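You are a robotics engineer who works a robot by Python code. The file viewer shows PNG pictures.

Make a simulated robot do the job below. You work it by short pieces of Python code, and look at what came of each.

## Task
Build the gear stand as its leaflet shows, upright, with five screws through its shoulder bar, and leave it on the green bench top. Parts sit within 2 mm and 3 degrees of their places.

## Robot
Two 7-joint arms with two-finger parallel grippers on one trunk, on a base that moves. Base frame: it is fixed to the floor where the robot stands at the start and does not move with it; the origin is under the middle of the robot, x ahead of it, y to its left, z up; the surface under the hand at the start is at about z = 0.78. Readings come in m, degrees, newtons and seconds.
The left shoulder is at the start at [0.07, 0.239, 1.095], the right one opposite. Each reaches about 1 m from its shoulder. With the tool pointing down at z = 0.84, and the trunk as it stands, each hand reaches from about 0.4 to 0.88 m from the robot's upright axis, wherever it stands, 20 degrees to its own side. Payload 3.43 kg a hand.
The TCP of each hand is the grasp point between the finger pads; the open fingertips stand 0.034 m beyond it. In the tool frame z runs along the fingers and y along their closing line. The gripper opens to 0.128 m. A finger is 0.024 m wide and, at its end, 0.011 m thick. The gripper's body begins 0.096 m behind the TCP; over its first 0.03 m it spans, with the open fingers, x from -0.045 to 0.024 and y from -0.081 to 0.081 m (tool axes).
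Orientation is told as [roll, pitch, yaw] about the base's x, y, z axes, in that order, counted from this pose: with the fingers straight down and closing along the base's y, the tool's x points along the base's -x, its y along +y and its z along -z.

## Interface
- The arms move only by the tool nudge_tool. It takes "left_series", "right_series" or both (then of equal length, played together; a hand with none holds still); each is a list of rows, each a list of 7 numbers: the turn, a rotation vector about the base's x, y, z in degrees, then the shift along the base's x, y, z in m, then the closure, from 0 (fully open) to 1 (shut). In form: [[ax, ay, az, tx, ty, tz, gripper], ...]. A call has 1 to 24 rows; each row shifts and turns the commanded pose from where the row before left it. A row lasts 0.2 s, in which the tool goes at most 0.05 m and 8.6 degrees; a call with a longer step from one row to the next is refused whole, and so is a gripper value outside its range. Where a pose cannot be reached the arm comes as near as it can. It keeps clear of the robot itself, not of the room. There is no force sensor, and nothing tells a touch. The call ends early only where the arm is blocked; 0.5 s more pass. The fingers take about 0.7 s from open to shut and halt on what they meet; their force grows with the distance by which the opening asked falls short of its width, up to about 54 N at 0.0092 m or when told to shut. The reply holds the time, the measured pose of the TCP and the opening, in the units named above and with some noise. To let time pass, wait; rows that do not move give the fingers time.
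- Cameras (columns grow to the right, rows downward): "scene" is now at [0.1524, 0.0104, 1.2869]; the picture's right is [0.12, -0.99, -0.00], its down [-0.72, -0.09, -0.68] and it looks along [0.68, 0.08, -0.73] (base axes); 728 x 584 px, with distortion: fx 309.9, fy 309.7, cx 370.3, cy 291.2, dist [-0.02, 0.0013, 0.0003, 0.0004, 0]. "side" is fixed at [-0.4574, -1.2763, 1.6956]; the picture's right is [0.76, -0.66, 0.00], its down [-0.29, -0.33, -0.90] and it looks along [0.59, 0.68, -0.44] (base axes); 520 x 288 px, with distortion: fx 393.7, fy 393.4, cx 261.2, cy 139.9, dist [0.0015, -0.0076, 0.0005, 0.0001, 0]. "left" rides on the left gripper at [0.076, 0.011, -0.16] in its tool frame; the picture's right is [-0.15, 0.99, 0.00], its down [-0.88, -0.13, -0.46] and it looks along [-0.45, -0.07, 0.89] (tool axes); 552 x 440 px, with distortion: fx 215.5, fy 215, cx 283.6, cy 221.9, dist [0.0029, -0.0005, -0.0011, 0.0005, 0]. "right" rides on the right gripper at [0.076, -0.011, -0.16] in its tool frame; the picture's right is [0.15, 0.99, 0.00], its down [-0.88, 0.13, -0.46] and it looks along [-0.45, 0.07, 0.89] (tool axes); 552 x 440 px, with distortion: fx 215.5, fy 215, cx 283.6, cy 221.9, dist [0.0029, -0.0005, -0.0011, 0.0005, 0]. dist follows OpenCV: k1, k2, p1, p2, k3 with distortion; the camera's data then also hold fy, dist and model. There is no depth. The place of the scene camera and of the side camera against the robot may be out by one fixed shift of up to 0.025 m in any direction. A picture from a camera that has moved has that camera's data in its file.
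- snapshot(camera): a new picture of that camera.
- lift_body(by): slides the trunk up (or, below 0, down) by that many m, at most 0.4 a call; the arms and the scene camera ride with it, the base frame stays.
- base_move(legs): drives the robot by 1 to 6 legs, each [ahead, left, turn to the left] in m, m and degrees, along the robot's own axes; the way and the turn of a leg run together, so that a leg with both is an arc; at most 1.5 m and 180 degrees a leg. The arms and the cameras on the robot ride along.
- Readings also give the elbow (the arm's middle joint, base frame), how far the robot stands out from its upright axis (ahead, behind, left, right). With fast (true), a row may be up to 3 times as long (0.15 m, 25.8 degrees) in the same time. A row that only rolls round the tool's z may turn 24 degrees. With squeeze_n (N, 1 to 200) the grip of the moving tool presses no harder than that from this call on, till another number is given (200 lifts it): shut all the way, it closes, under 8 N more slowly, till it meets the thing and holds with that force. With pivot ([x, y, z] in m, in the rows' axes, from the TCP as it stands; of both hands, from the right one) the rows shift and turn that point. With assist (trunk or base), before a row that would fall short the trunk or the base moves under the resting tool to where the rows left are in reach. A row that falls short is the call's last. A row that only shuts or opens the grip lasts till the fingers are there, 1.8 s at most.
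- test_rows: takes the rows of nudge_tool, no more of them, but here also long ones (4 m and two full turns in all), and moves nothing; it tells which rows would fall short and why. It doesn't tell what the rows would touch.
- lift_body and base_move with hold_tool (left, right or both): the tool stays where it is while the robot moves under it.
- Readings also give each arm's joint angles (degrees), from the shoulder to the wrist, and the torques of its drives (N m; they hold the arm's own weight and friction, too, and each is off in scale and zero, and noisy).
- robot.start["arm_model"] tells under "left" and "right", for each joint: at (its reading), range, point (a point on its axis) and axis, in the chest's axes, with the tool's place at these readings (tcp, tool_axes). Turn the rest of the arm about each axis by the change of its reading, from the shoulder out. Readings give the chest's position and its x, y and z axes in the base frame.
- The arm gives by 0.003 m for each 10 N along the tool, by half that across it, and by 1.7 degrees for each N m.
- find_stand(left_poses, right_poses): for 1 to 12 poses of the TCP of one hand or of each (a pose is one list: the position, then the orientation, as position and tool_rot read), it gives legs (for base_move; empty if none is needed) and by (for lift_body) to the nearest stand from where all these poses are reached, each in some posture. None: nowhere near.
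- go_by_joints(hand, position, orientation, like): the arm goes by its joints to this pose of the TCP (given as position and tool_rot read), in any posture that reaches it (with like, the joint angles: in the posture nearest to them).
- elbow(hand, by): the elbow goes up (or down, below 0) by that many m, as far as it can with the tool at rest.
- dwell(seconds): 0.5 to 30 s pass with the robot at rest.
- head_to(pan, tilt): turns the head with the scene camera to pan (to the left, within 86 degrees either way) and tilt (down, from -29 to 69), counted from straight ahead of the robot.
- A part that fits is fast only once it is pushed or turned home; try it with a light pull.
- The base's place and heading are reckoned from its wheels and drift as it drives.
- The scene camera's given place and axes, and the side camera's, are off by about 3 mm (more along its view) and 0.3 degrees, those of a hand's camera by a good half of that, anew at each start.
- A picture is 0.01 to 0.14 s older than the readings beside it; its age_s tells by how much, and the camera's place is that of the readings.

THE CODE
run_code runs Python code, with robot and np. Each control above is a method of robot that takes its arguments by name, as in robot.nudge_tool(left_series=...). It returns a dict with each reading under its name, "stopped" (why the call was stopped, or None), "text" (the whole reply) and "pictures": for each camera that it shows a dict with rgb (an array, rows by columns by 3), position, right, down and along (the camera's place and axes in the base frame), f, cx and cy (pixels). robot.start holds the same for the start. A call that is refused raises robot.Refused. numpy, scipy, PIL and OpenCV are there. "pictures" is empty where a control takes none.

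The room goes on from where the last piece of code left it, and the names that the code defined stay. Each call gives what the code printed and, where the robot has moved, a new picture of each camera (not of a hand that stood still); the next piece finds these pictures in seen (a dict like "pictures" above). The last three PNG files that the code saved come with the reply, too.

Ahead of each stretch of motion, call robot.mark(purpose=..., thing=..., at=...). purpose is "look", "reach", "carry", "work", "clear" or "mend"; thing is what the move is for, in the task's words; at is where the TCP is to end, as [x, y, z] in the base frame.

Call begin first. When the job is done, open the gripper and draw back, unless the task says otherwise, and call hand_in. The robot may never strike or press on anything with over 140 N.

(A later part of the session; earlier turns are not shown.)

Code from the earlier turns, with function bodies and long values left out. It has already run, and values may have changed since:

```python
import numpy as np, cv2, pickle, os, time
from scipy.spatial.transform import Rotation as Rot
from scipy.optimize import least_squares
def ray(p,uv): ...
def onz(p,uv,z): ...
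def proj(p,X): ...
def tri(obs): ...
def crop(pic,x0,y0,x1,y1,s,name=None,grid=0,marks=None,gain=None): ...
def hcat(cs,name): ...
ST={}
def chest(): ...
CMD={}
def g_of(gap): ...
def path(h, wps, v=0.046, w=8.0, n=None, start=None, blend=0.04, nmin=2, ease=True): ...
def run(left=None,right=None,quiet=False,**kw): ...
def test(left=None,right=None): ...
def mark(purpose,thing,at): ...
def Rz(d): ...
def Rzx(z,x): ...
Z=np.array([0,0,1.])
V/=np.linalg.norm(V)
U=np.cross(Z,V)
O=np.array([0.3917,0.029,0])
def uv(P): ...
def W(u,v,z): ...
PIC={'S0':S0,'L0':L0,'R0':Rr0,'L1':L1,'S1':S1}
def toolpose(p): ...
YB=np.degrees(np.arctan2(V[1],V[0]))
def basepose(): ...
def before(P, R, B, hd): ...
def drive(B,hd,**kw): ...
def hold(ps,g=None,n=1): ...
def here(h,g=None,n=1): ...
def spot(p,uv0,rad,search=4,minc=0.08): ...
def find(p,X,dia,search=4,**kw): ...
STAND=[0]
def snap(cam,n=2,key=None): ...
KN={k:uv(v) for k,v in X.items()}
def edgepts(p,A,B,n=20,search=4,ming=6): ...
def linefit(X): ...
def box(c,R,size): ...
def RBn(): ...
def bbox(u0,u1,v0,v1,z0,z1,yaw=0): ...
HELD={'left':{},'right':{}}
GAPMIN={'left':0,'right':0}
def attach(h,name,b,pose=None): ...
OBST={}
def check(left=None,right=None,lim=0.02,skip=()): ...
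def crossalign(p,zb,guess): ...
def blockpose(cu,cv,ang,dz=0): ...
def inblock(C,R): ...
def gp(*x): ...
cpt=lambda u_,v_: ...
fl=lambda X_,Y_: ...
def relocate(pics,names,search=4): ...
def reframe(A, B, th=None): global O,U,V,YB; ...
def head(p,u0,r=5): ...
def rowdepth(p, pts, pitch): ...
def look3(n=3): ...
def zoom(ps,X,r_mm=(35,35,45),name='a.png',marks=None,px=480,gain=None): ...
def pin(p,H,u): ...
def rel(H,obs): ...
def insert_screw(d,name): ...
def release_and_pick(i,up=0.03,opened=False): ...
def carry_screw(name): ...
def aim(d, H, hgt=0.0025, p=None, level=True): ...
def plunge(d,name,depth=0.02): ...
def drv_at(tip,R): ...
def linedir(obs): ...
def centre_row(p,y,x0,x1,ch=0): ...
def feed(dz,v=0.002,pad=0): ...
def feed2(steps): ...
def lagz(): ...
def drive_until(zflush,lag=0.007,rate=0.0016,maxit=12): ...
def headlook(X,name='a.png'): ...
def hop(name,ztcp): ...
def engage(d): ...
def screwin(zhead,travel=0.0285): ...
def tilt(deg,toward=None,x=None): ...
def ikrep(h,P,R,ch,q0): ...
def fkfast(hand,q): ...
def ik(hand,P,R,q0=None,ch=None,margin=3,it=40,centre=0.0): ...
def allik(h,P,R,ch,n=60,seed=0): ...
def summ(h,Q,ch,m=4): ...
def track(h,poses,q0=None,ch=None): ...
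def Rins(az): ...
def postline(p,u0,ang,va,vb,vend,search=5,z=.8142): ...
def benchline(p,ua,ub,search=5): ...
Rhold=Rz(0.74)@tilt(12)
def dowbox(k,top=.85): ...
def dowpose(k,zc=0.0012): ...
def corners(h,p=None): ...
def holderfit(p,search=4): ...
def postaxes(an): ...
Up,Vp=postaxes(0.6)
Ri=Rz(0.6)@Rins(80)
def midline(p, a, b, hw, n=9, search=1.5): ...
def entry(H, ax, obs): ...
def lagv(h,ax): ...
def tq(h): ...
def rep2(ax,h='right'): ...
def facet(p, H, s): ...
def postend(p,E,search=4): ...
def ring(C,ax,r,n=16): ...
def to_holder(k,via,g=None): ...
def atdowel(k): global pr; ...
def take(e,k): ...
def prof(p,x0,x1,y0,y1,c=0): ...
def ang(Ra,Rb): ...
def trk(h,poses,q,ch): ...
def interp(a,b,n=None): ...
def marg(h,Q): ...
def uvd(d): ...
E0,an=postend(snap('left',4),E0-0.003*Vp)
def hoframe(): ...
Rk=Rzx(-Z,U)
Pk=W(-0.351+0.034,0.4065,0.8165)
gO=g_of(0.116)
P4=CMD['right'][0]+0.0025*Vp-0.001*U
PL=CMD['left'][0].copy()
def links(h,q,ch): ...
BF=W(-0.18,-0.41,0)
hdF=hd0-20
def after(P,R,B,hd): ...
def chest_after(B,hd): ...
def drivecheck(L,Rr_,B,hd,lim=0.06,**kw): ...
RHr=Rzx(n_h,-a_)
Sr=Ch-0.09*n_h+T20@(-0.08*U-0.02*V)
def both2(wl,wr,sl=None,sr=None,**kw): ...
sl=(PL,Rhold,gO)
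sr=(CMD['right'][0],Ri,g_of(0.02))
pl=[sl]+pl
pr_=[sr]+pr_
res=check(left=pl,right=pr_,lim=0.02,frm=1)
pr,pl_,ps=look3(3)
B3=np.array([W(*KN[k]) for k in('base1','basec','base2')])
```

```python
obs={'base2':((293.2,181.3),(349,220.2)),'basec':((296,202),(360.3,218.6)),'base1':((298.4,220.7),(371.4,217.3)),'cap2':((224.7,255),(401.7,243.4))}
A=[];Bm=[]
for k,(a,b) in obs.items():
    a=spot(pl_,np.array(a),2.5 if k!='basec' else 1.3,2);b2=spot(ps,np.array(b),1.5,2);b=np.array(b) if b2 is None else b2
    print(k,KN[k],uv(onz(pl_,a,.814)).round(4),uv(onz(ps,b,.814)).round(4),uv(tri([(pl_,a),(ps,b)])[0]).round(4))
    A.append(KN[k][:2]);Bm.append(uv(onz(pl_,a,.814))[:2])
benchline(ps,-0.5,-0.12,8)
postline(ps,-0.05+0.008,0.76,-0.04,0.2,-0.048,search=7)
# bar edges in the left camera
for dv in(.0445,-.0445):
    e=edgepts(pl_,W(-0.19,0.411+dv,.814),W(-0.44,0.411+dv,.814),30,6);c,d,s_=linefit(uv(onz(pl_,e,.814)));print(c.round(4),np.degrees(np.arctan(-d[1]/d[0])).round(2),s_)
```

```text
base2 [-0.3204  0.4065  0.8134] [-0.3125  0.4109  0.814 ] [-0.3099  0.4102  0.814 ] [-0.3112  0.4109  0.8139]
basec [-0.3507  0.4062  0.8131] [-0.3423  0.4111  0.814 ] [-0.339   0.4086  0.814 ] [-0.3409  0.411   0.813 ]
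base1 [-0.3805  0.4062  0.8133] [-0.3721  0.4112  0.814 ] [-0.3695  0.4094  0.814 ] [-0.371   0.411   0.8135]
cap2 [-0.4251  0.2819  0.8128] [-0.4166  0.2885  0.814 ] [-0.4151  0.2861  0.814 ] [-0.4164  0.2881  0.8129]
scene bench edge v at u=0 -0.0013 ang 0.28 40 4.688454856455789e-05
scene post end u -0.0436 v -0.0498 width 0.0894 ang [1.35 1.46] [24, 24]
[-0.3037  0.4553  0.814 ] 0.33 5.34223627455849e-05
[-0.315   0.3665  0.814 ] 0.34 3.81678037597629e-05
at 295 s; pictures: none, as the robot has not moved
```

```python
Cb=W(-0.3423,0.411,0.814-0.019);Ub=Rz(0.34)@U
A.append([-0.0498,-0.0496]);Bm.append([-0.0436+0.001,-0.0498+0.001])
reframe(A,Bm,np.radians(0.45))
E0=W(-0.0498,-0.0496,.7955);Up,Vp=postaxes(0.85)
OBST['post']=lambda:box(W(-0.0498,-0.0496,.7955)+0.242*postaxes(.85)[1],Rz(0.85)@RBn(),[.089,.484,.038])
OBST['pd1']=lambda:bbox(-.024,-.016,-.066,-.049,.7915,.7995);OBST['pd2']=lambda:bbox(-.084,-.076,-.066,-.049,.7915,.7995)
print(uv(Cb))
Rk=Rzx(-Z,Ub);Pk=Cb+0.035*Ub+0.0215*Z
bb=OBST.pop('base')
pl=path('left',[(Pk+0.06*Z,Rk),(Pk,)],v=0.035,blend=0.025)
check(left=pl,lim=0.03);OBST['base']=bb;check(left=pl,lim=0.015);OBST.pop('base');test(left=pl)
```

```text
reframe du,dv 0.0058 0.002 deg 0.45 n 5 rms 0.001
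[-0.3513  0.4063  0.795 ]
rows 6 near: l.tip+1/bench 6@5, l.tip-1/bench 6@5
rows 6 near: l.tip+1/bench 6@5, l.tip-1/bench 6@5, l.tip+1/base 13@3, l.fin+1/base 13@5, l.fin-1/base 13@5, l.tip-1/base 13@3
every row is in reach
at 295 s; pictures: scene, side
```

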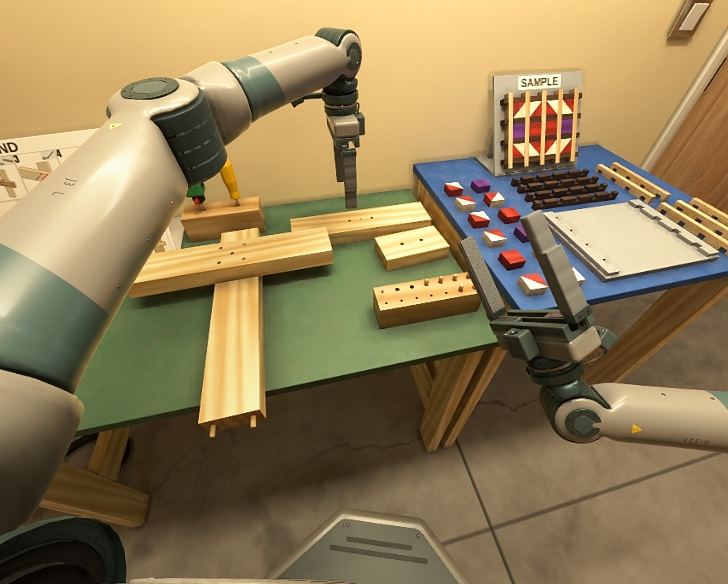

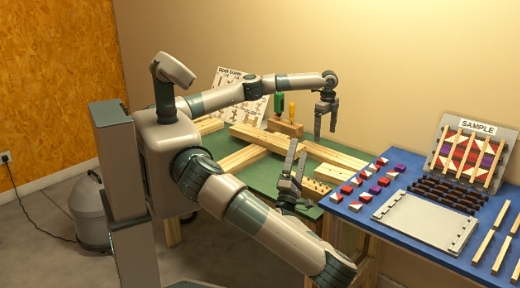

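```python
run(left=hold(hold(pl),1));GAPMIN['left']=0.089
attach('left','basebar',box(Cb,np.stack([Ub,np.cross(Z,Ub),Z],1),[.36,.089,.038]))
B0,h0=basepose();Th=Rz(h0-YB+0.2)
a_,w_,n_h=[Th@x for x in hoframe()];Ch=B0+Th@(0.54*V)+1.08*Z
RHr=Rzx(n_h,-a_);RHl=Rzx(-n_h,a_)
PHl=Ch+0.035*a_+0.0215*n_h
pl,pr_=both2([(Pk+0.075*Z,),(Pk+0.16*Z-0.04*V,),(PHl+0.03*n_h,RHl),(PHl,)],[(Ch-0.085*n_h,RHr)],blend=0.03)
check(left=pl,right=pr_,lim=0.05,frm=1);test(left=pl,right=pr_);Q=track('left',pl)
pl_=snap('left',3);crop(pl_,150,0,450,300,3,'a.png',marks=proj(pl_,np.array([Cb+0.019*Z+s*.03*Ub for s in(1,0,-1)])))
```

```text
left [ 0.8362 -0.2246  0.815 ] [0.3, 0.0, -82.5] gap 0.0887 err mm [-3.3  1.6 -1.5] deg [ 0.  -0.3  0.1] q [87.4, 10.3, -92.5, 39.5, 90.4, -85.8, -40.8]
right [ 0.4471 -0.4222  1.0196] [-132.1, 5.4, 115.0] gap 0.116 err mm [-0.3  0.4  0.4] deg [0. 0. 0.] q [54.7, 54.9, -97.1, 136.2, -96.0, -64.6, 33.6]
t 297.5 chest [0.0176, -0.1976, 1.0973] base [0.0139, -0.1983, -12.6]
rows 13 near: l.basebar/shoulder 16@2, l.basebar/blue 24@1, l.basebar/cap 25@1, l.basebar/bench 27@1, r.cam/blue 31@12, l.basebar/r.tip-1 32@12, l.basebar/r.tip+1 32@12, l.tip+1/bench 34@1, l.tip-1/bench 34@1, l.tip-1/cap 38@1, l.fin-1/cap 38@1, l.tip-1/r.tip-1 38@12, l.tip+1/r.tip+1 38@12, r.wrist/blue 39@1
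every row is in reach
left max err 0.0002 at 12 end [ 93.  27. -71.  84. 138. -97.  14.] min [  88.    8.  -92.   35.   91. -108.  -44.] max [ 99.  27. -71.  84. 138. -87.  14.] step 8.0
at 298 s; pictures: scene, left, side, a.png
```

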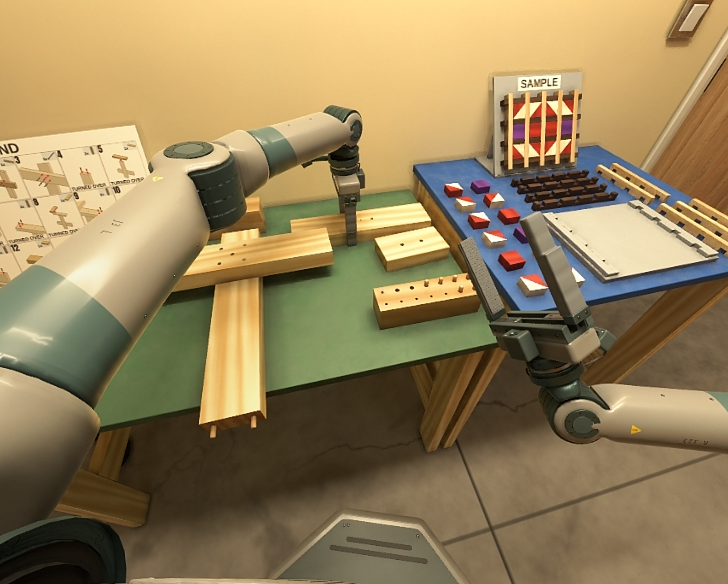

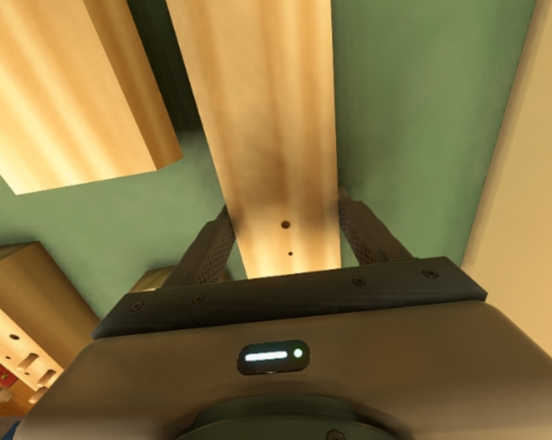

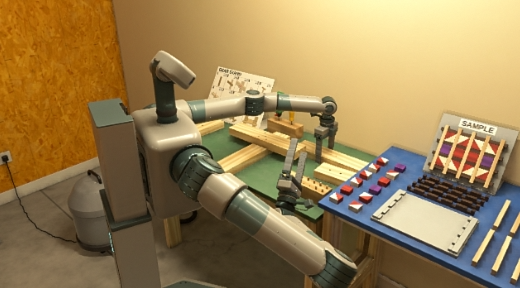

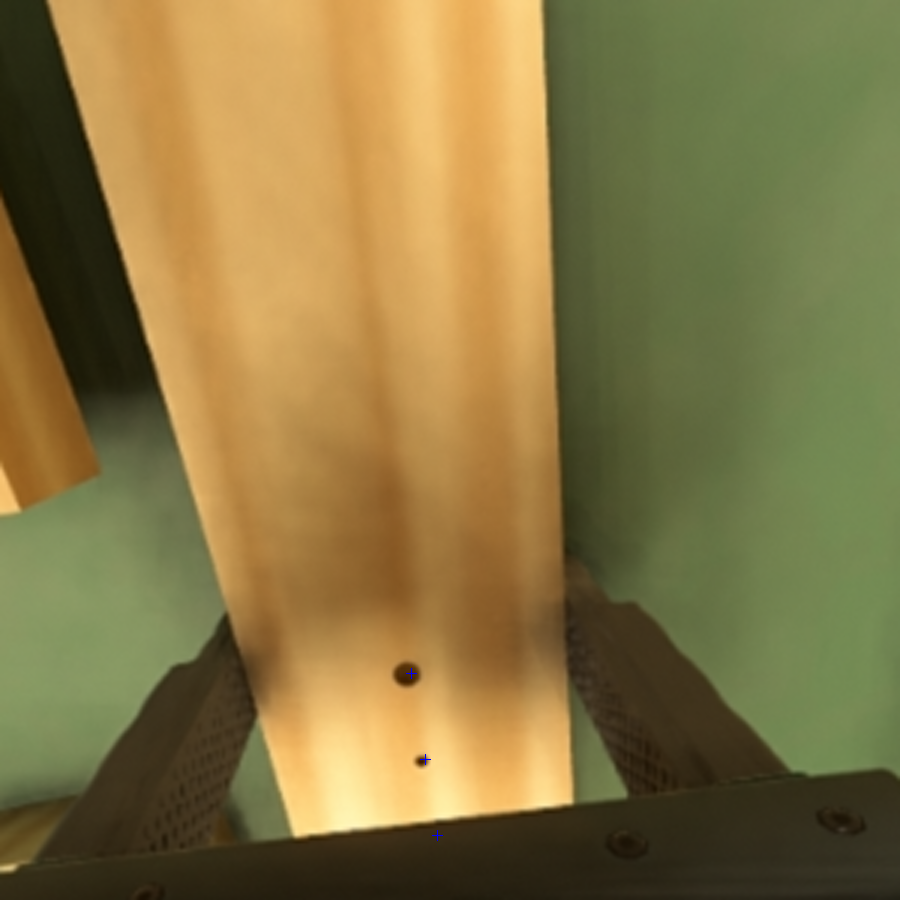

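```python
pl,pr_=both2([(Pk+0.10*Z,),(Pk+0.17*Z-0.04*V,),(PHl+0.03*n_h,RHl),(PHl,)],[(Ch-0.085*n_h,RHr)],blend=0.025,v=0.04,w=6.5)
res=check(left=pl,right=pr_,lim=0.03,frm=1)
assert min(v[0] for v in res.values())>0.015
mark('carry','base bar (pass to the right hand)',PHl)
run(left=pl,right=pr_)
pr,pl_,ps=look3(4)
def barpts(C,a,w,n): return np.array([C+s*.135*a+t*.024*w-.019*n for s in(1,-1) for t in(1,-1)]+[C-.019*n]+[C+.019*n+s*.03*a for s in(1,0,-1)])
Pb=barpts(Ch,a_,w_,n_h)
hcat([crop(pr,80,0,480,320,2,marks=proj(pr,Pb[:5]),gain=.7,grid=20),crop(ps,200,50,600,370,2,marks=proj(ps,Pb[:5]),gain=.7,grid=20)],'a.png')
```

```text
rows 15 near: l.basebar/shoulder 22@2, l.basebar/blue 24@1, l.basebar/bench 25@1, l.basebar/cap 25@2
left [ 0.5391 -0.2749  1.0917] [-47.7, -5.4, -64.8] gap 0.0887 err mm [-1.4 -0.2  0.7] deg [0.1 0.  0.3] q [96.3, 27.8, -75.6, 85.0, 141.0, -93.8, 13.1]
right [ 0.486  -0.345   1.0235] [-132.1, 5.4, 115.0] gap 0.116 err mm [-0.6  0.7  0.4] deg [0.  0.2 0.1] q [55.4, 41.4, -94.4, 132.6, -87.7, -63.2, 22.9]
t 301.8 chest [0.0179, -0.197, 1.0948] base [0.0139, -0.1983, -12.6]
at 302 s; pictures: scene, right, left, side, a.png
```

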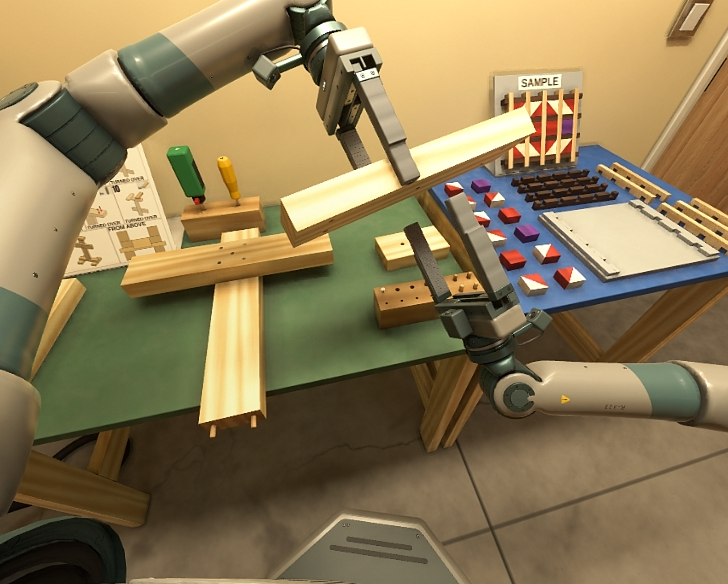

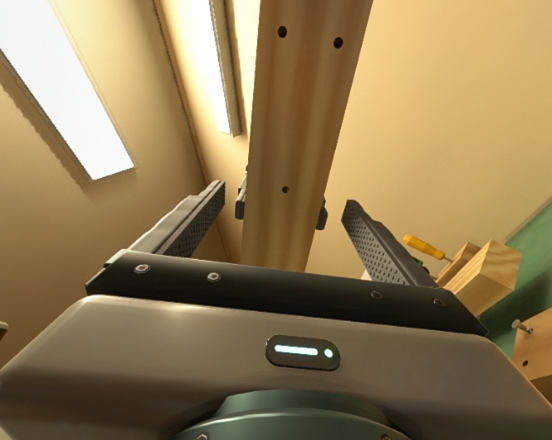

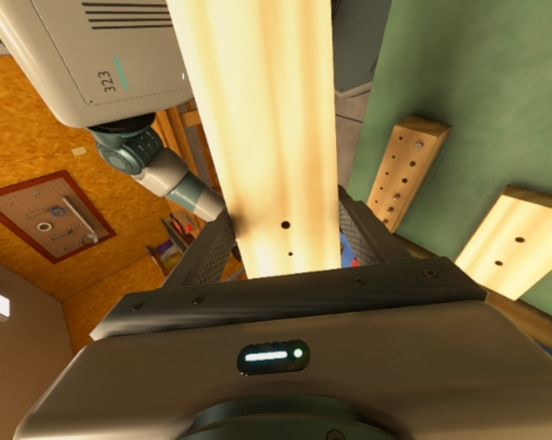

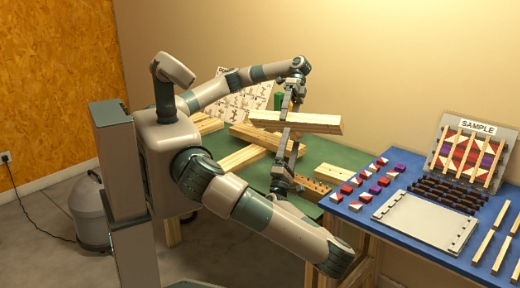

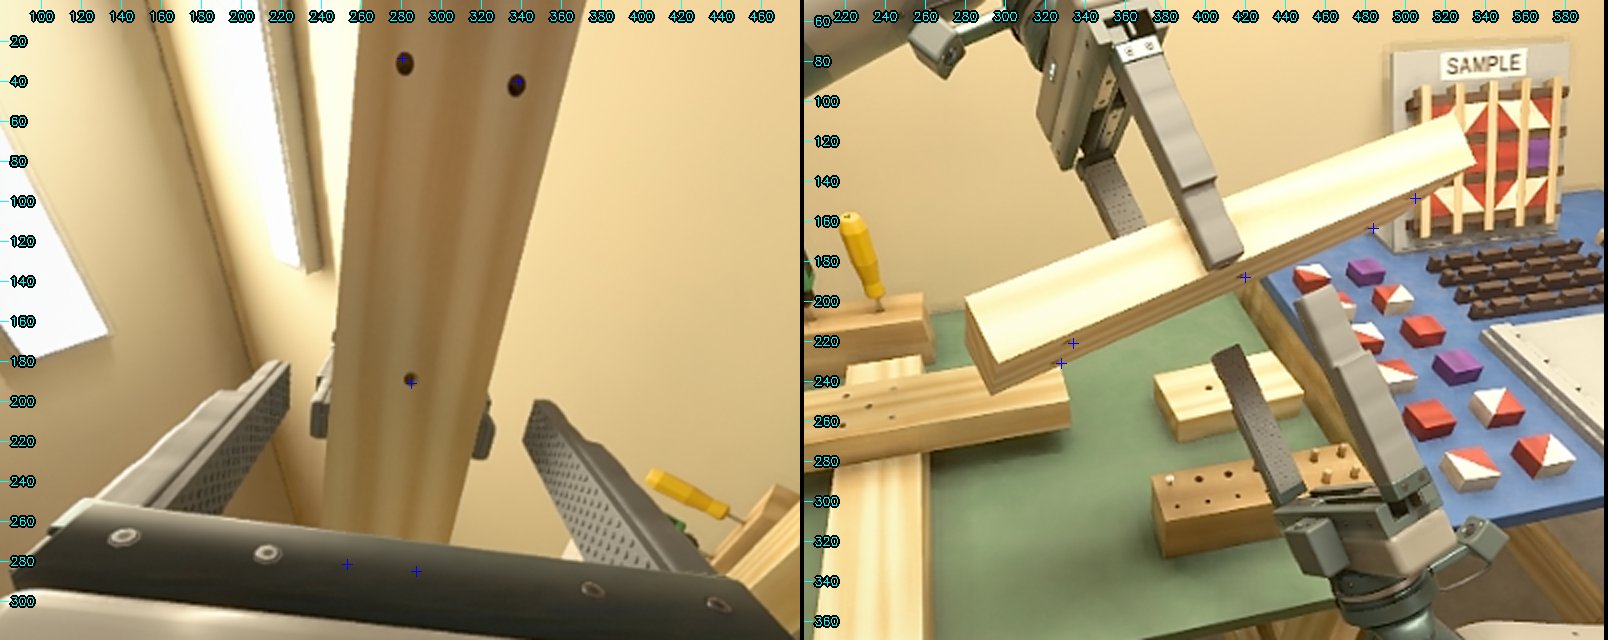

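```python
def fitpose(C0,R0_,pts=(),edges=(),prior=(0.01,3),search=4,iters=2,quiet=False):
    # pts: (picture, model point, pixel); edges: (picture, model A, model B[, n])
    C,R=np.array(C0,float),R0_
    for it in range(iters):
        E=[]
        for e in edges:
            p,A,B=e[:3];u=edgepts(p,C+R@A,C+R@B,e[3] if len(e)>3 else 14,search if it==0 else 2)
            E.append((p,np.array(A,float),np.array(B,float),ray(p,u) if len(u) else np.zeros((0,3))))
        def f(x,parts=False):
            Rn=Rot.from_rotvec(x[3:]).as_matrix()@R0_;Cn=C0+x[:3];r=[]
            for p,m,u in pts: r.append((proj(p,Cn+Rn@m)-u)/.15)
            for p,A,B,ds in E:
                nn=np.cross(Cn+Rn@A-p['position'],Cn+Rn@B-p['position']);nn/=np.linalg.norm(nn);r.append(ds@nn*p['f']/.6)
            if parts: return r
            return np.concatenate(r+[x[:3]/prior[0],x[3:]/np.radians(prior[1])])
        s=least_squares(f,np.zeros(6),x_scale=1e-3,loss='soft_l1',f_scale=1.5)
        C=C0+s.x[:3];R=Rot.from_rotvec(s.x[3:]).as_matrix()@R0_
    if not quiet:
        r=f(s.x,True);print('fit shift(body) mm',(R0_.T@s.x[:3]*1e3).round(1),'turn(body) deg',np.degrees(R0_.T@s.x[3:]).round(2),'pts',[(x*.15).round(1).tolist() for x in r[:len(pts)]],'edges',[(len(x),round(float(np.median(x))*.6,2) if len(x) else None) for x in r[len(pts):]])
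    return C,R
Rb=np.stack([a_,w_,n_h],1)
pts=[]
for m,u,r_ in(([-.135,.024,-.019],None,4),([-.135,-.024,-.019],None,4),([0,0,-.019],None,3)):
    u=spot(pr,proj(pr,Ch+Rb@m),r_,4);pts.append((pr,np.array(m),u));print(u)
ed=[(pr,[-.14,s*.0445,-.019],[.0,s*.0445,-.019]) for s in(1,-1)]+[(pr,[.06,s*.0445,-.019],[.1,s*.0445,-.019],5) for s in(1,-1)]
C1,R1=fitpose(Ch,Rb,pts,ed)
P,R=toolpose(pr);print('bar centre in right tool',(R.T@(C1-P)*1e3).round(1),np.degrees(Rot.from_matrix(R.T@Rzx(R1[:,2],-R1[:,0])).as_rotvec()).round(2))
```

```text
[282.0101  31.4634]
[337.8141  42.349 ]
[284.7184 189.1067]
fit shift(body) mm [-0.3 -0.1  6.8] turn(body) deg [1.16 0.39 0.54] pts [[-0.0, 0.0], [0.0, 0.0], [0.2, -0.1]] edges [(14, -0.18), (14, 0.15), (3, -0.32), (5, -0.02)]
bar centre in right tool [-0.6  0.6 92.2] [-0.95 -0.47  0.43]
at 302 s; pictures: none, as the robot has not moved
```

```python
P1=CMD['right'][0]+0.070*n_h+RHr@np.array([-0.0006,0.0006,0])
R1r=RHr@Rot.from_rotvec(np.radians([-.4,-.3,.2])).as_matrix()
pr_=hold(hold(path('right',[(P1,R1r)],v=0.03)),1)
check(right=pr_,lim=0.012)
mark('reach','base bar (take it from the left hand)',P1)
run(right=pr_);GAPMIN['right']=0.089
pr,pl_,ps=look3(4)
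pts=[(pr,np.array([0,0,-.019]),spot(pr,proj(pr,C1+R1@[0,0,-.019]),4,6))];print(pts[0][2])
```

```text
rows 6 near: l.basebar/r.tip-1 -38@5, l.basebar/r.tip+1 -38@5, l.basebar/r.fin-1 1@5, l.basebar/r.fin+1 1@5, l.tip+1/r.tip+1 10@2, l.tip-1/r.tip-1 10@3
left [ 0.5392 -0.2748  1.0916] [-47.6, -5.3, -64.9] gap 0.0887 err mm [-1.3 -0.1  0.6] deg [ 0.3 -0.   0.2] q [96.3, 27.8, -75.6, 85.1, 141.0, -93.7, 13.1]
right [ 0.53   -0.3181  1.07  ] [-131.9, 5.7, 115.1] gap 0.0888 err mm [-1.8  1.   0.5] deg [-0.1 -0.1 -0.1] q [61.6, 36.1, -90.7, 130.0, -77.4, -61.0, 19.4]
t 304.0 chest [0.0184, -0.1965, 1.0963] base [0.0139, -0.1983, -12.6]
[284.9553 215.0844]
at 304 s; pictures: scene, right, side
```

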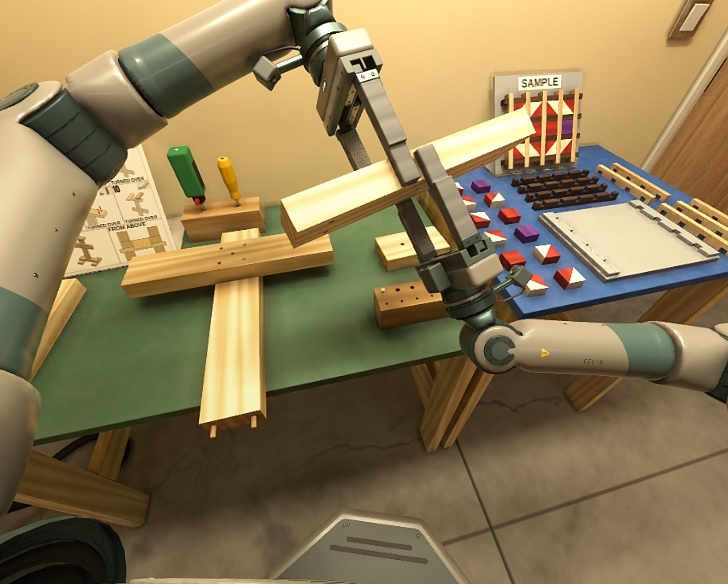

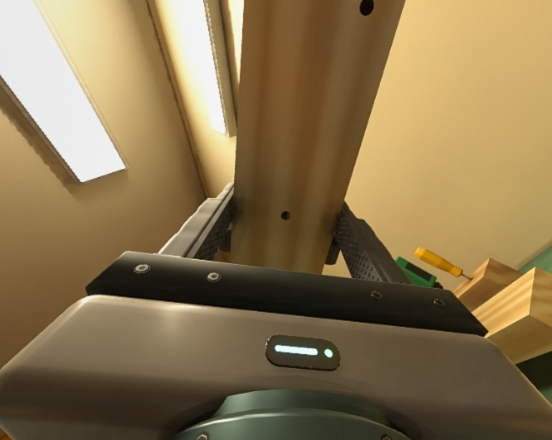

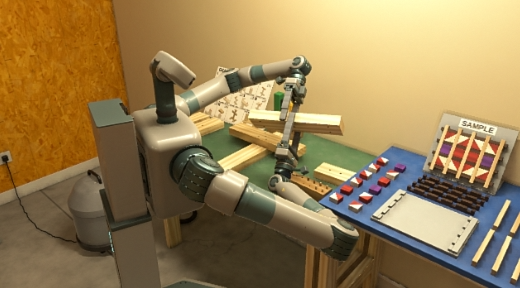

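```python
HELD['left'].clear()
Rin=Rzx(Vp,-Up);Rh=Rz(0.85)@tilt(-12);Ph=E0+0.12*Vp+0.021*Z
Pin=E0-(0.0157+0.006+0.038+0.001)*Vp
print(uv(Ph),uv(Pin))
for ur,vr,hd in((-0.11,-0.70,-10),(-0.11,-0.68,-10),(-0.08,-0.68,-12),(-0.12,-0.68,-5),(-0.14,-0.68,0)):
    B=W(ur,vr,0);c_=chest_after(B,YB+hd);print(ur,vr,hd)
    sl=after(*CMD['left'],B,YB+hd);sr=after(*CMD['right'],B,YB+hd)
    QL=trk('left',interp(sl,(Ph+.1*Z,Rh))+interp((Ph+.1*Z,Rh),(Ph,Rh))+interp((Ph,Rh),(Ph-.12*U,Rh),2),np.array(ST['left_joint angles']),c_)
    QR=trk('right',interp(sr,(Pin,Rin))+interp((Pin,Rin),(Pin-.12*U+.04*V,Rin),2),np.array(ST['right_joint angles']),c_)
    print('  L',None if QL is None else (QL[-3].round(0),QL[-1].round(0)));print('  R',None if QR is None else (QR[-3].round(0),QR[-1].round(0),links('right',QR[-3],c_)))
```

```text
[-0.048   0.0704  0.8165] [-0.0507 -0.1103  0.7955]
-0.11 -0.7 -10
  L (array([  91.,   16., -105.,   46.,  109.,  -90.,   39.]), array([  88.,   -5., -105.,   17.,  110.,  -94.,   32.]))
  R (array([ 42.,   2., -90., 102., -47., -86.,  -7.]), array([ 45.,  17., -87., 108., -43., -78.,  -3.]), [[-0.39, -0.39, 0.78], [-0.05, -0.35, 0.8]])
-0.11 -0.68 -10
  L (array([  92.,   20., -106.,   55.,  109.,  -88.,   44.]), array([  90.,    3., -105.,   36.,  110.,  -90.,   43.]))
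  R (array([ 40.,   3., -90., 105., -49., -87.,  -9.]), array([ 44.,  18., -87., 111., -45., -80.,  -4.]), [[-0.39, -0.38, 0.77], [-0.05, -0.35, 0.8]])
-0.08 -0.68 -12
  L (array([  92.,   19., -106.,   55.,  109.,  -87.,   46.]), array([  90.,    2., -105.,   34.,  111.,  -91.,   43.]))
  R (array([ 41.,   5., -91., 107., -48., -86.,  -8.]), array([ 45.,  20., -88., 112., -44., -77.,  -2.]), [[-0.39, -0.39, 0.77], [-0.05, -0.35, 0.8]])
-0.12 -0.68 -5
  L (array([  92.,   11., -106.,   46.,  109.,  -89.,   39.]), array([  88.,   -9., -105.,   17.,  110.,  -94.,   32.]))
  R (array([ 39.,   5., -89., 106., -50., -91.,  -9.]), array([ 42.,  21., -86., 113., -46., -83.,  -4.]), [[-0.39, -0.36, 0.77], [-0.05, -0.35, 0.8]])
-0.14 -0.68 0
  L None
  R (array([ 39.,   6., -87., 107., -51., -94., -10.]), array([ 41.,  23., -84., 115., -47., -87.,  -5.]), [[-0.39, -0.34, 0.76], [-0.05, -0.35, 0.8]])
at 304 s; pictures: none, as the robot has not moved
```

```python
BB=W(-0.11,-0.68,0);hdB=YB-10
P,R=CMD['right']
attach('right','basebar',box(P+R@[0,0,.020],R,[.36,.089,.038]))
GAPMIN['left']=0
sl=CMD['left']+(gO,)
pl,pr_=both2([(CMD['left'][0]+0.055*n_h,),before(Ph+0.13*Z,Rh,BB,hdB)],[(CMD['right'][0]-0.02*n_h,),before(Pin-0.05*V+0.17*Z,Rin,BB,hdB)],sl,None,blend=0.02,v=0.04,w=7)
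pl=[sl]+pl;pr_=here('right')+pr_
check(left=pl,right=pr_,lim=0.05,frm=1);test(left=pl,right=pr_);QL=track('left',pl);QR=track('right',pr_)
print([links('right',q,chest()) for q in QR[::3]],links('right',QR[-1],chest()),links('left',QL[-1],chest()))
drivecheck(pl[-1],pr_[-1],BB,hdB)
```

```text
rows 16 near: l.tip+1/r.tip+1 9@2, l.tip-1/r.tip-1 9@2, l.tip+1/r.basebar 11@2, l.fin+1/r.basebar 13@1, l.tip-1/r.basebar 14@1, l.fin+1/r.tip+1 16@1, l.fin-1/r.tip-1 16@1, l.tip+1/r.fin+1 16@1, l.tip-1/r.fin-1 16@1, l.fin-1/r.basebar 17@1, r.cam/blue 50@2
every row is in reach
left max err 0.0001 at 0 end [ 102.   19. -103.   53.  112.  -98.   44.] min [  96.   19. -103.   53.  112. -102.   10.] max [103.  28. -75.  84. 142. -94.  44.] step 5.0
right max err 0.0001 at 1 end [  50.   -4.  -85.  126.  -40. -106.  -29.] min [  50.   -4.  -92.  126.  -79. -106.  -29.] max [ 62.  37. -85. 135. -40. -61.  21.] step 6.0
[[[-0.75, -0.2, 0.92], [-0.44, -0.07, 0.91]], [[-0.74, -0.2, 0.9], [-0.41, -0.1, 0.9]], [[-0.68, -0.16, 0.87], [-0.35, -0.12, 0.92]], [[-0.61, -0.13, 0.85], [-0.28, -0.13, 0.93]], [[-0.53, -0.11, 0.83], [-0.22, -0.13, 0.95]], [[-0.48, -0.1, 0.82], [-0.18, -0.12, 0.97]]] [[-0.48, -0.1, 0.82], [-0.18, -0.12, 0.97]] [[-0.01, 0.16, 1.17], [-0.26, 0.39, 1.18]]
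rows 12 near: l.tip+1/shoulder 59@1, l.tip-1/shoulder 59@2
at 304 s; pictures: scene, side
```

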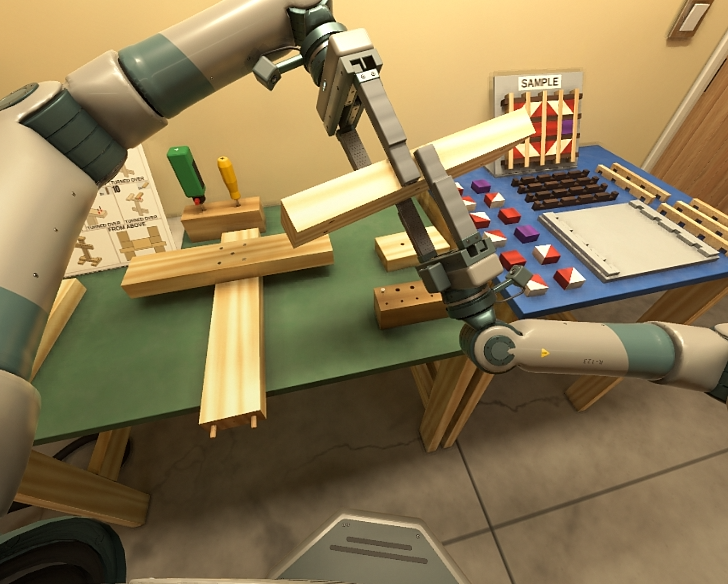

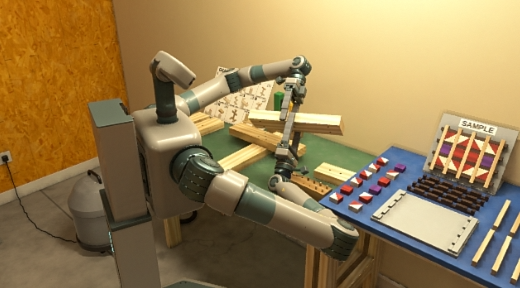

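```python
pl=[sl]+path('left',[(CMD['left'][0]+0.065*n_h,),before(Ph+0.13*Z,Rh,BB,hdB)],start=sl,blend=0.02)
res=check(left=pl,lim=0.03,frm=1);assert min(v[0] for v in res.values())>0.006
res=drivecheck(pl[-1],here('right')[0],BB,hdB,lim=0.05)
mark('clear','base bar (left hand lets go)',pl[-1][0])
run(left=pl)
mark('carry','base bar',Pin)
drive(BB,hdB);STAND[0]=5
pr,pl_,ps=look3(4)
zoom((pl_,ps),E0+.05*V,(110,150),px=800,marks=np.array([E0+.0185*Z+s*.0445*Up for s in(1,-1)]))
```

```text
rows 15 near: l.tip+1/r.tip+1 10@1, l.tip-1/r.tip-1 10@1, l.fin+1/r.basebar 13@1, l.tip+1/r.basebar 13@1, l.tip-1/r.basebar 14@1, l.fin+1/r.tip+1 15@1, l.fin-1/r.tip-1 15@1, l.tip+1/r.fin+1 15@1, l.tip-1/r.fin-1 15@1, l.fin-1/r.basebar 16@1, l.tip-1/r.tip+1 26@7
rows 12 near: 
left [ 0.7644 -0.1703  0.9462] [0.2, 12.0, -1.6] gap 0.1157 err mm [-1.9  0.1 -0.3] deg [ 0.2 -0.   0.1] q [101.9, 20.3, -102.1, 55.8, 112.0, -98.2, 45.8]
right [ 0.5303 -0.3182  1.0688] [-131.8, 5.7, 115.1] gap 0.0888 err mm [-1.5  0.9 -0.7] deg [-0.1 -0.  -0.1] q [61.6, 36.2, -90.7, 130.3, -77.1, -61.0, 19.2]
t 307.7 chest [0.0194, -0.1973, 1.0951] base [0.0139, -0.1983, -12.6]
left [ 0.4721 -0.0087  0.9467] [0.1, 11.9, 8.4] gap 0.1157 err mm [0. 0. 0.] deg [0. 0. 0.] q [102.0, 20.4, -102.1, 56.0, 111.9, -98.1, 45.9]
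right [ 0.2653 -0.1957  1.0698] [-131.8, 5.6, 124.9] gap 0.0888 err mm [0. 0. 0.] deg [0. 0. 0.] q [61.6, 36.2, -90.7, 130.3, -77.0, -61.0, 19.1]
t 310.1 chest [-0.2582, -0.163, 1.0953] base [-0.2613, -0.1621, -2.3]
base uv [-0.1087 -0.6765  0.    ]
at 310 s; pictures: scene, right, left, side, a.png
```

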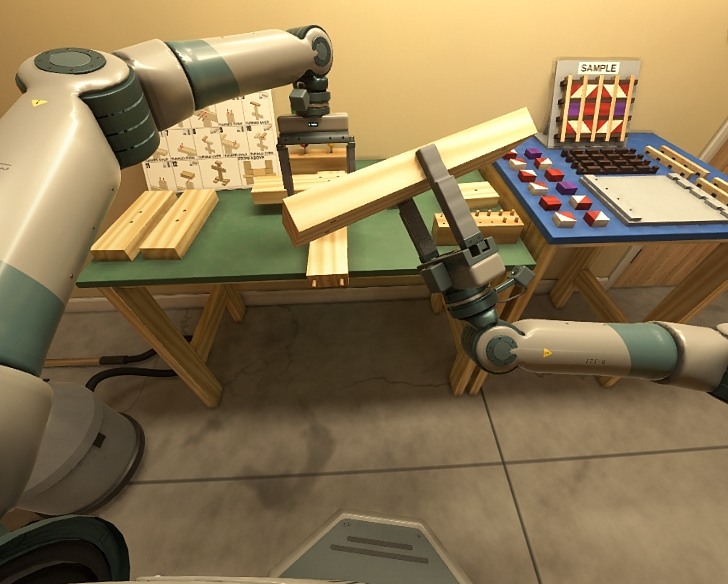

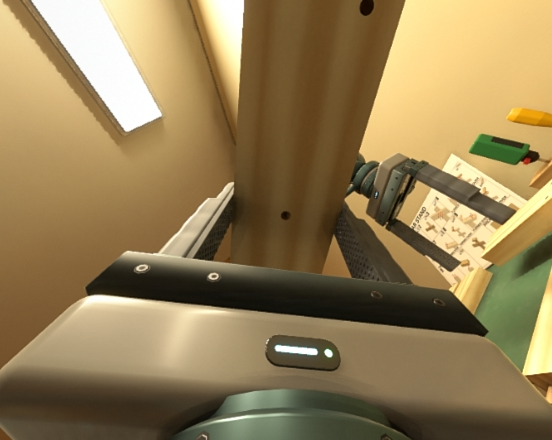

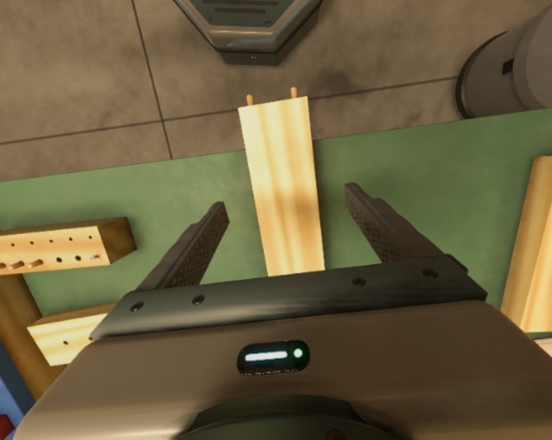

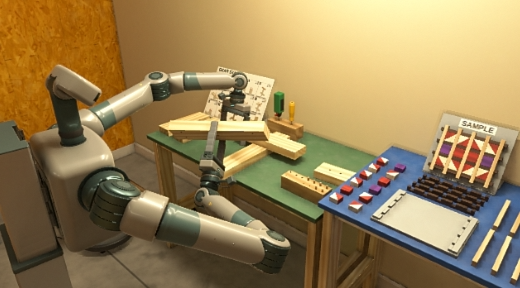

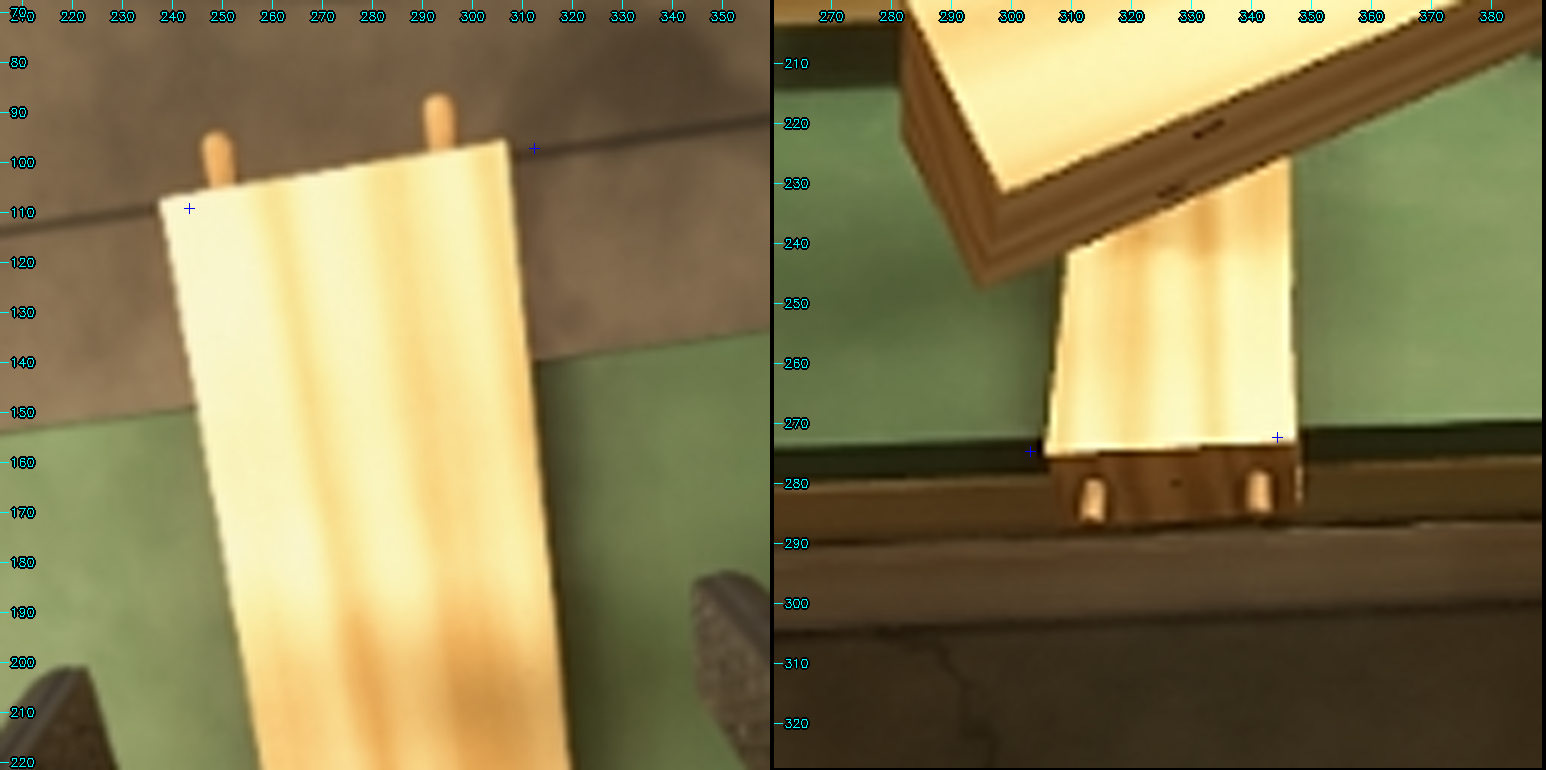

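```python
u0,ve,an=postline(pl_,-0.0563,0.5,-0.045,0.2,-0.053,search=4)
postline(ps,-0.0563,0.5,-0.045,0.1,-0.053,search=4)
benchline(ps,-0.25,0.45,5);benchline(pl_,-0.35,0.25,5)
for k in('foot1a','foot1b','foot2a','foot2b'):
    u=find(ps,W(*KN[k])-0.006*U,.008,5);print(k,KN[k][:2],None if u is None else uv(onz(ps,u,.814))[:2].round(4))
```

```text
left post end u -0.0569 v -0.0525 width 0.089 ang [0.47 0.5 ] [23, 23]
scene post end u -0.0556 v -0.052 width 0.0896 ang [0.08 0.4 ] [20, 24]
scene bench edge v at u=0 -0.0031 ang -0.62 40 0.0002013680435644796
left bench edge v at u=0 -0.0021 ang -0.47 33 0.000181515931379835
foot1a [0.3546 0.2276] [0.3474 0.2311]
foot1b [0.3573 0.1797] [0.3496 0.1836]
foot2a [0.4775 0.229 ] [0.4695 0.2338]
foot2b [0.4799 0.1809] [0.4728 0.1864]
at 310 s; pictures: none, as the robot has not moved
```

```python
reframe([[-0.0498,-0.0502]],[[-0.0566,-0.0524]],np.radians(-0.5))
E0=W(-0.0498,-0.0502,.7955);Up,Vp=postaxes(0.98)
OBST['post']=lambda:box(E0+0.242*Vp,Rz(0.98)@RBn(),[.089,.484,.038])
PIC['post5s']=ps['raw'];PIC['post5l']=pl_['raw']
Rin=Rzx(Vp,-Up);Rh=Rz(0.98)@tilt(-12);Ph=E0+0.12*Vp+0.0215*Z
# the bar in the right hand
Pt,Rt=toolpose(pr);Rb0=np.stack([-Rt[:,0],np.cross(Rt[:,2],-Rt[:,0]),Rt[:,2]],1);C0=Pt+Rt@[0,0,.021]
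pts=[]
for m in([-.135,.024,-.019],[-.135,-.024,-.019],[0,0,-.019]):
    u=proj(pr,C0+Rb0@m);print(u)
    if u[1]>3:
        u=spot(pr,u,4,5);print('  ',u)
        if u is not None: pts.append((pr,np.array(m),u))
ed=[(pr,[-.12,s*.0445,-.019],[-.025,s*.0445,-.019]) for s in(1,-1)]
C1,R1=fitpose(C0,Rb0,pts,ed,prior=(.005,2))
BARR=(Rt.T@(C1-Pt),Rt.T@R1);print(BARR[0])
Pin=E0-(0.0157+0.010+0.019)*Vp-Rin@BARR[0]+0.002*Z
pl,pr_=both2([(Ph+0.07*Z,Rh),(Ph,)],[(Pin-0.05*Vp+0.05*Z,Rin),(Pin-0.025*Vp,),(Pin,)],blend=0.025)
pl=hold(path('left',[(Ph+0.07*Z,Rh),(Ph,)],v=0.03),None,2)+[(Ph,Rh,1)]
check(left=pl,right=pr_,lim=0.04);test(left=pl,right=pr_);QR=track('right',pr_);print(len(pl))
```

```text
reframe du,dv -0.0072 -0.0018 deg -0.5 n 1 rms 0.0
[278.5255 -14.0542]
[364.7291   3.548 ]
   None
[284.9621 215.8972]
   [285.0725 215.0459]
fit shift(body) mm [-0.  -0.2  1.1] turn(body) deg [0.3  0.8  0.71] pts [[0.0, 0.0]] edges [(10, -0.08), (13, 0.01)]
[0.     0.0002 0.0221]
rows 11 near: l.tip+1/post -33@9, l.tip-1/post -33@9, l.tip+1/bench 5@6, l.tip-1/bench 5@6, l.fin+1/post 5@9, l.fin-1/post 5@9, r.basebar/pd2 11@10, r.basebar/pd1 12@10, r.basebar/post 28@10, r.tip+1/post 33@10, r.tip-1/post 33@10, r.tip+1/pd1 38@10, r.tip+1/pd2 38@10
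every row is in reach
right max err 0.0001 at 10 end [ 39.   3. -90. 107. -50. -88. -10.] min [ 38.   3. -93. 107. -75. -95. -18.] max [ 60.  35. -90. 132. -50. -62.  16.] step 8.0
10
at 310 s; pictures: scene, side
```

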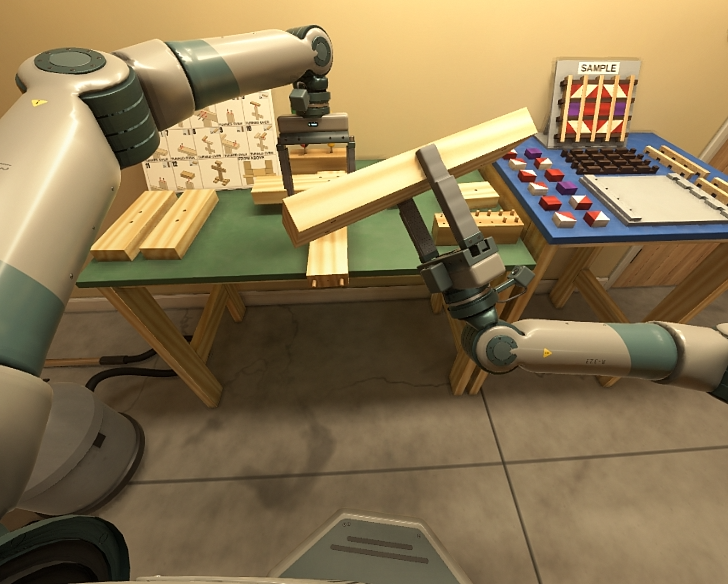

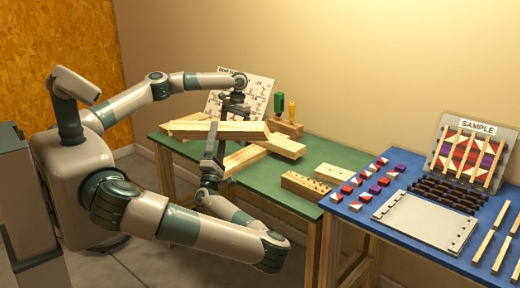

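```python
pr_=path('right',[(Pin-0.05*Vp+0.05*Z,Rin),(Pin-0.025*Vp,),(Pin,)],blend=0.025,v=0.036,w=6.5)
mark('carry','base bar',Pin+0.026*Vp)
run(left=pl,right=pr_);GAPMIN['left']=0.089
pr,pl_,ps=look3(5)
hcat([crop(pl_,170,0,370,130,5,grid=10,gain=.8),crop(ps,230,210,430,340,4,grid=10,gain=.7)],'a.png')
```

```text
left [ 0.4694 -0.0127  0.8154] [0.1, 12.1, 7.9] gap 0.0887 err mm [-0.1 -0.7 -1.6] deg [ 0.1  0.1 -0.1] q [92.3, 20.7, -103.9, 57.8, 107.4, -88.5, 45.8]
right [ 0.286  -0.0378  0.7968] [-89.7, 0.2, 98.0] gap 0.0888 err mm [ 1.5  0.2 -0.9] deg [-0.2  0.3 -0. ] q [39.5, 3.0, -90.5, 107.1, -49.5, -89.0, -10.7]
t 314.0 chest [-0.2594, -0.1618, 1.0948] base [-0.2613, -0.1621, -2.3]
at 314 s; pictures: scene, right, left, side, a.png
```

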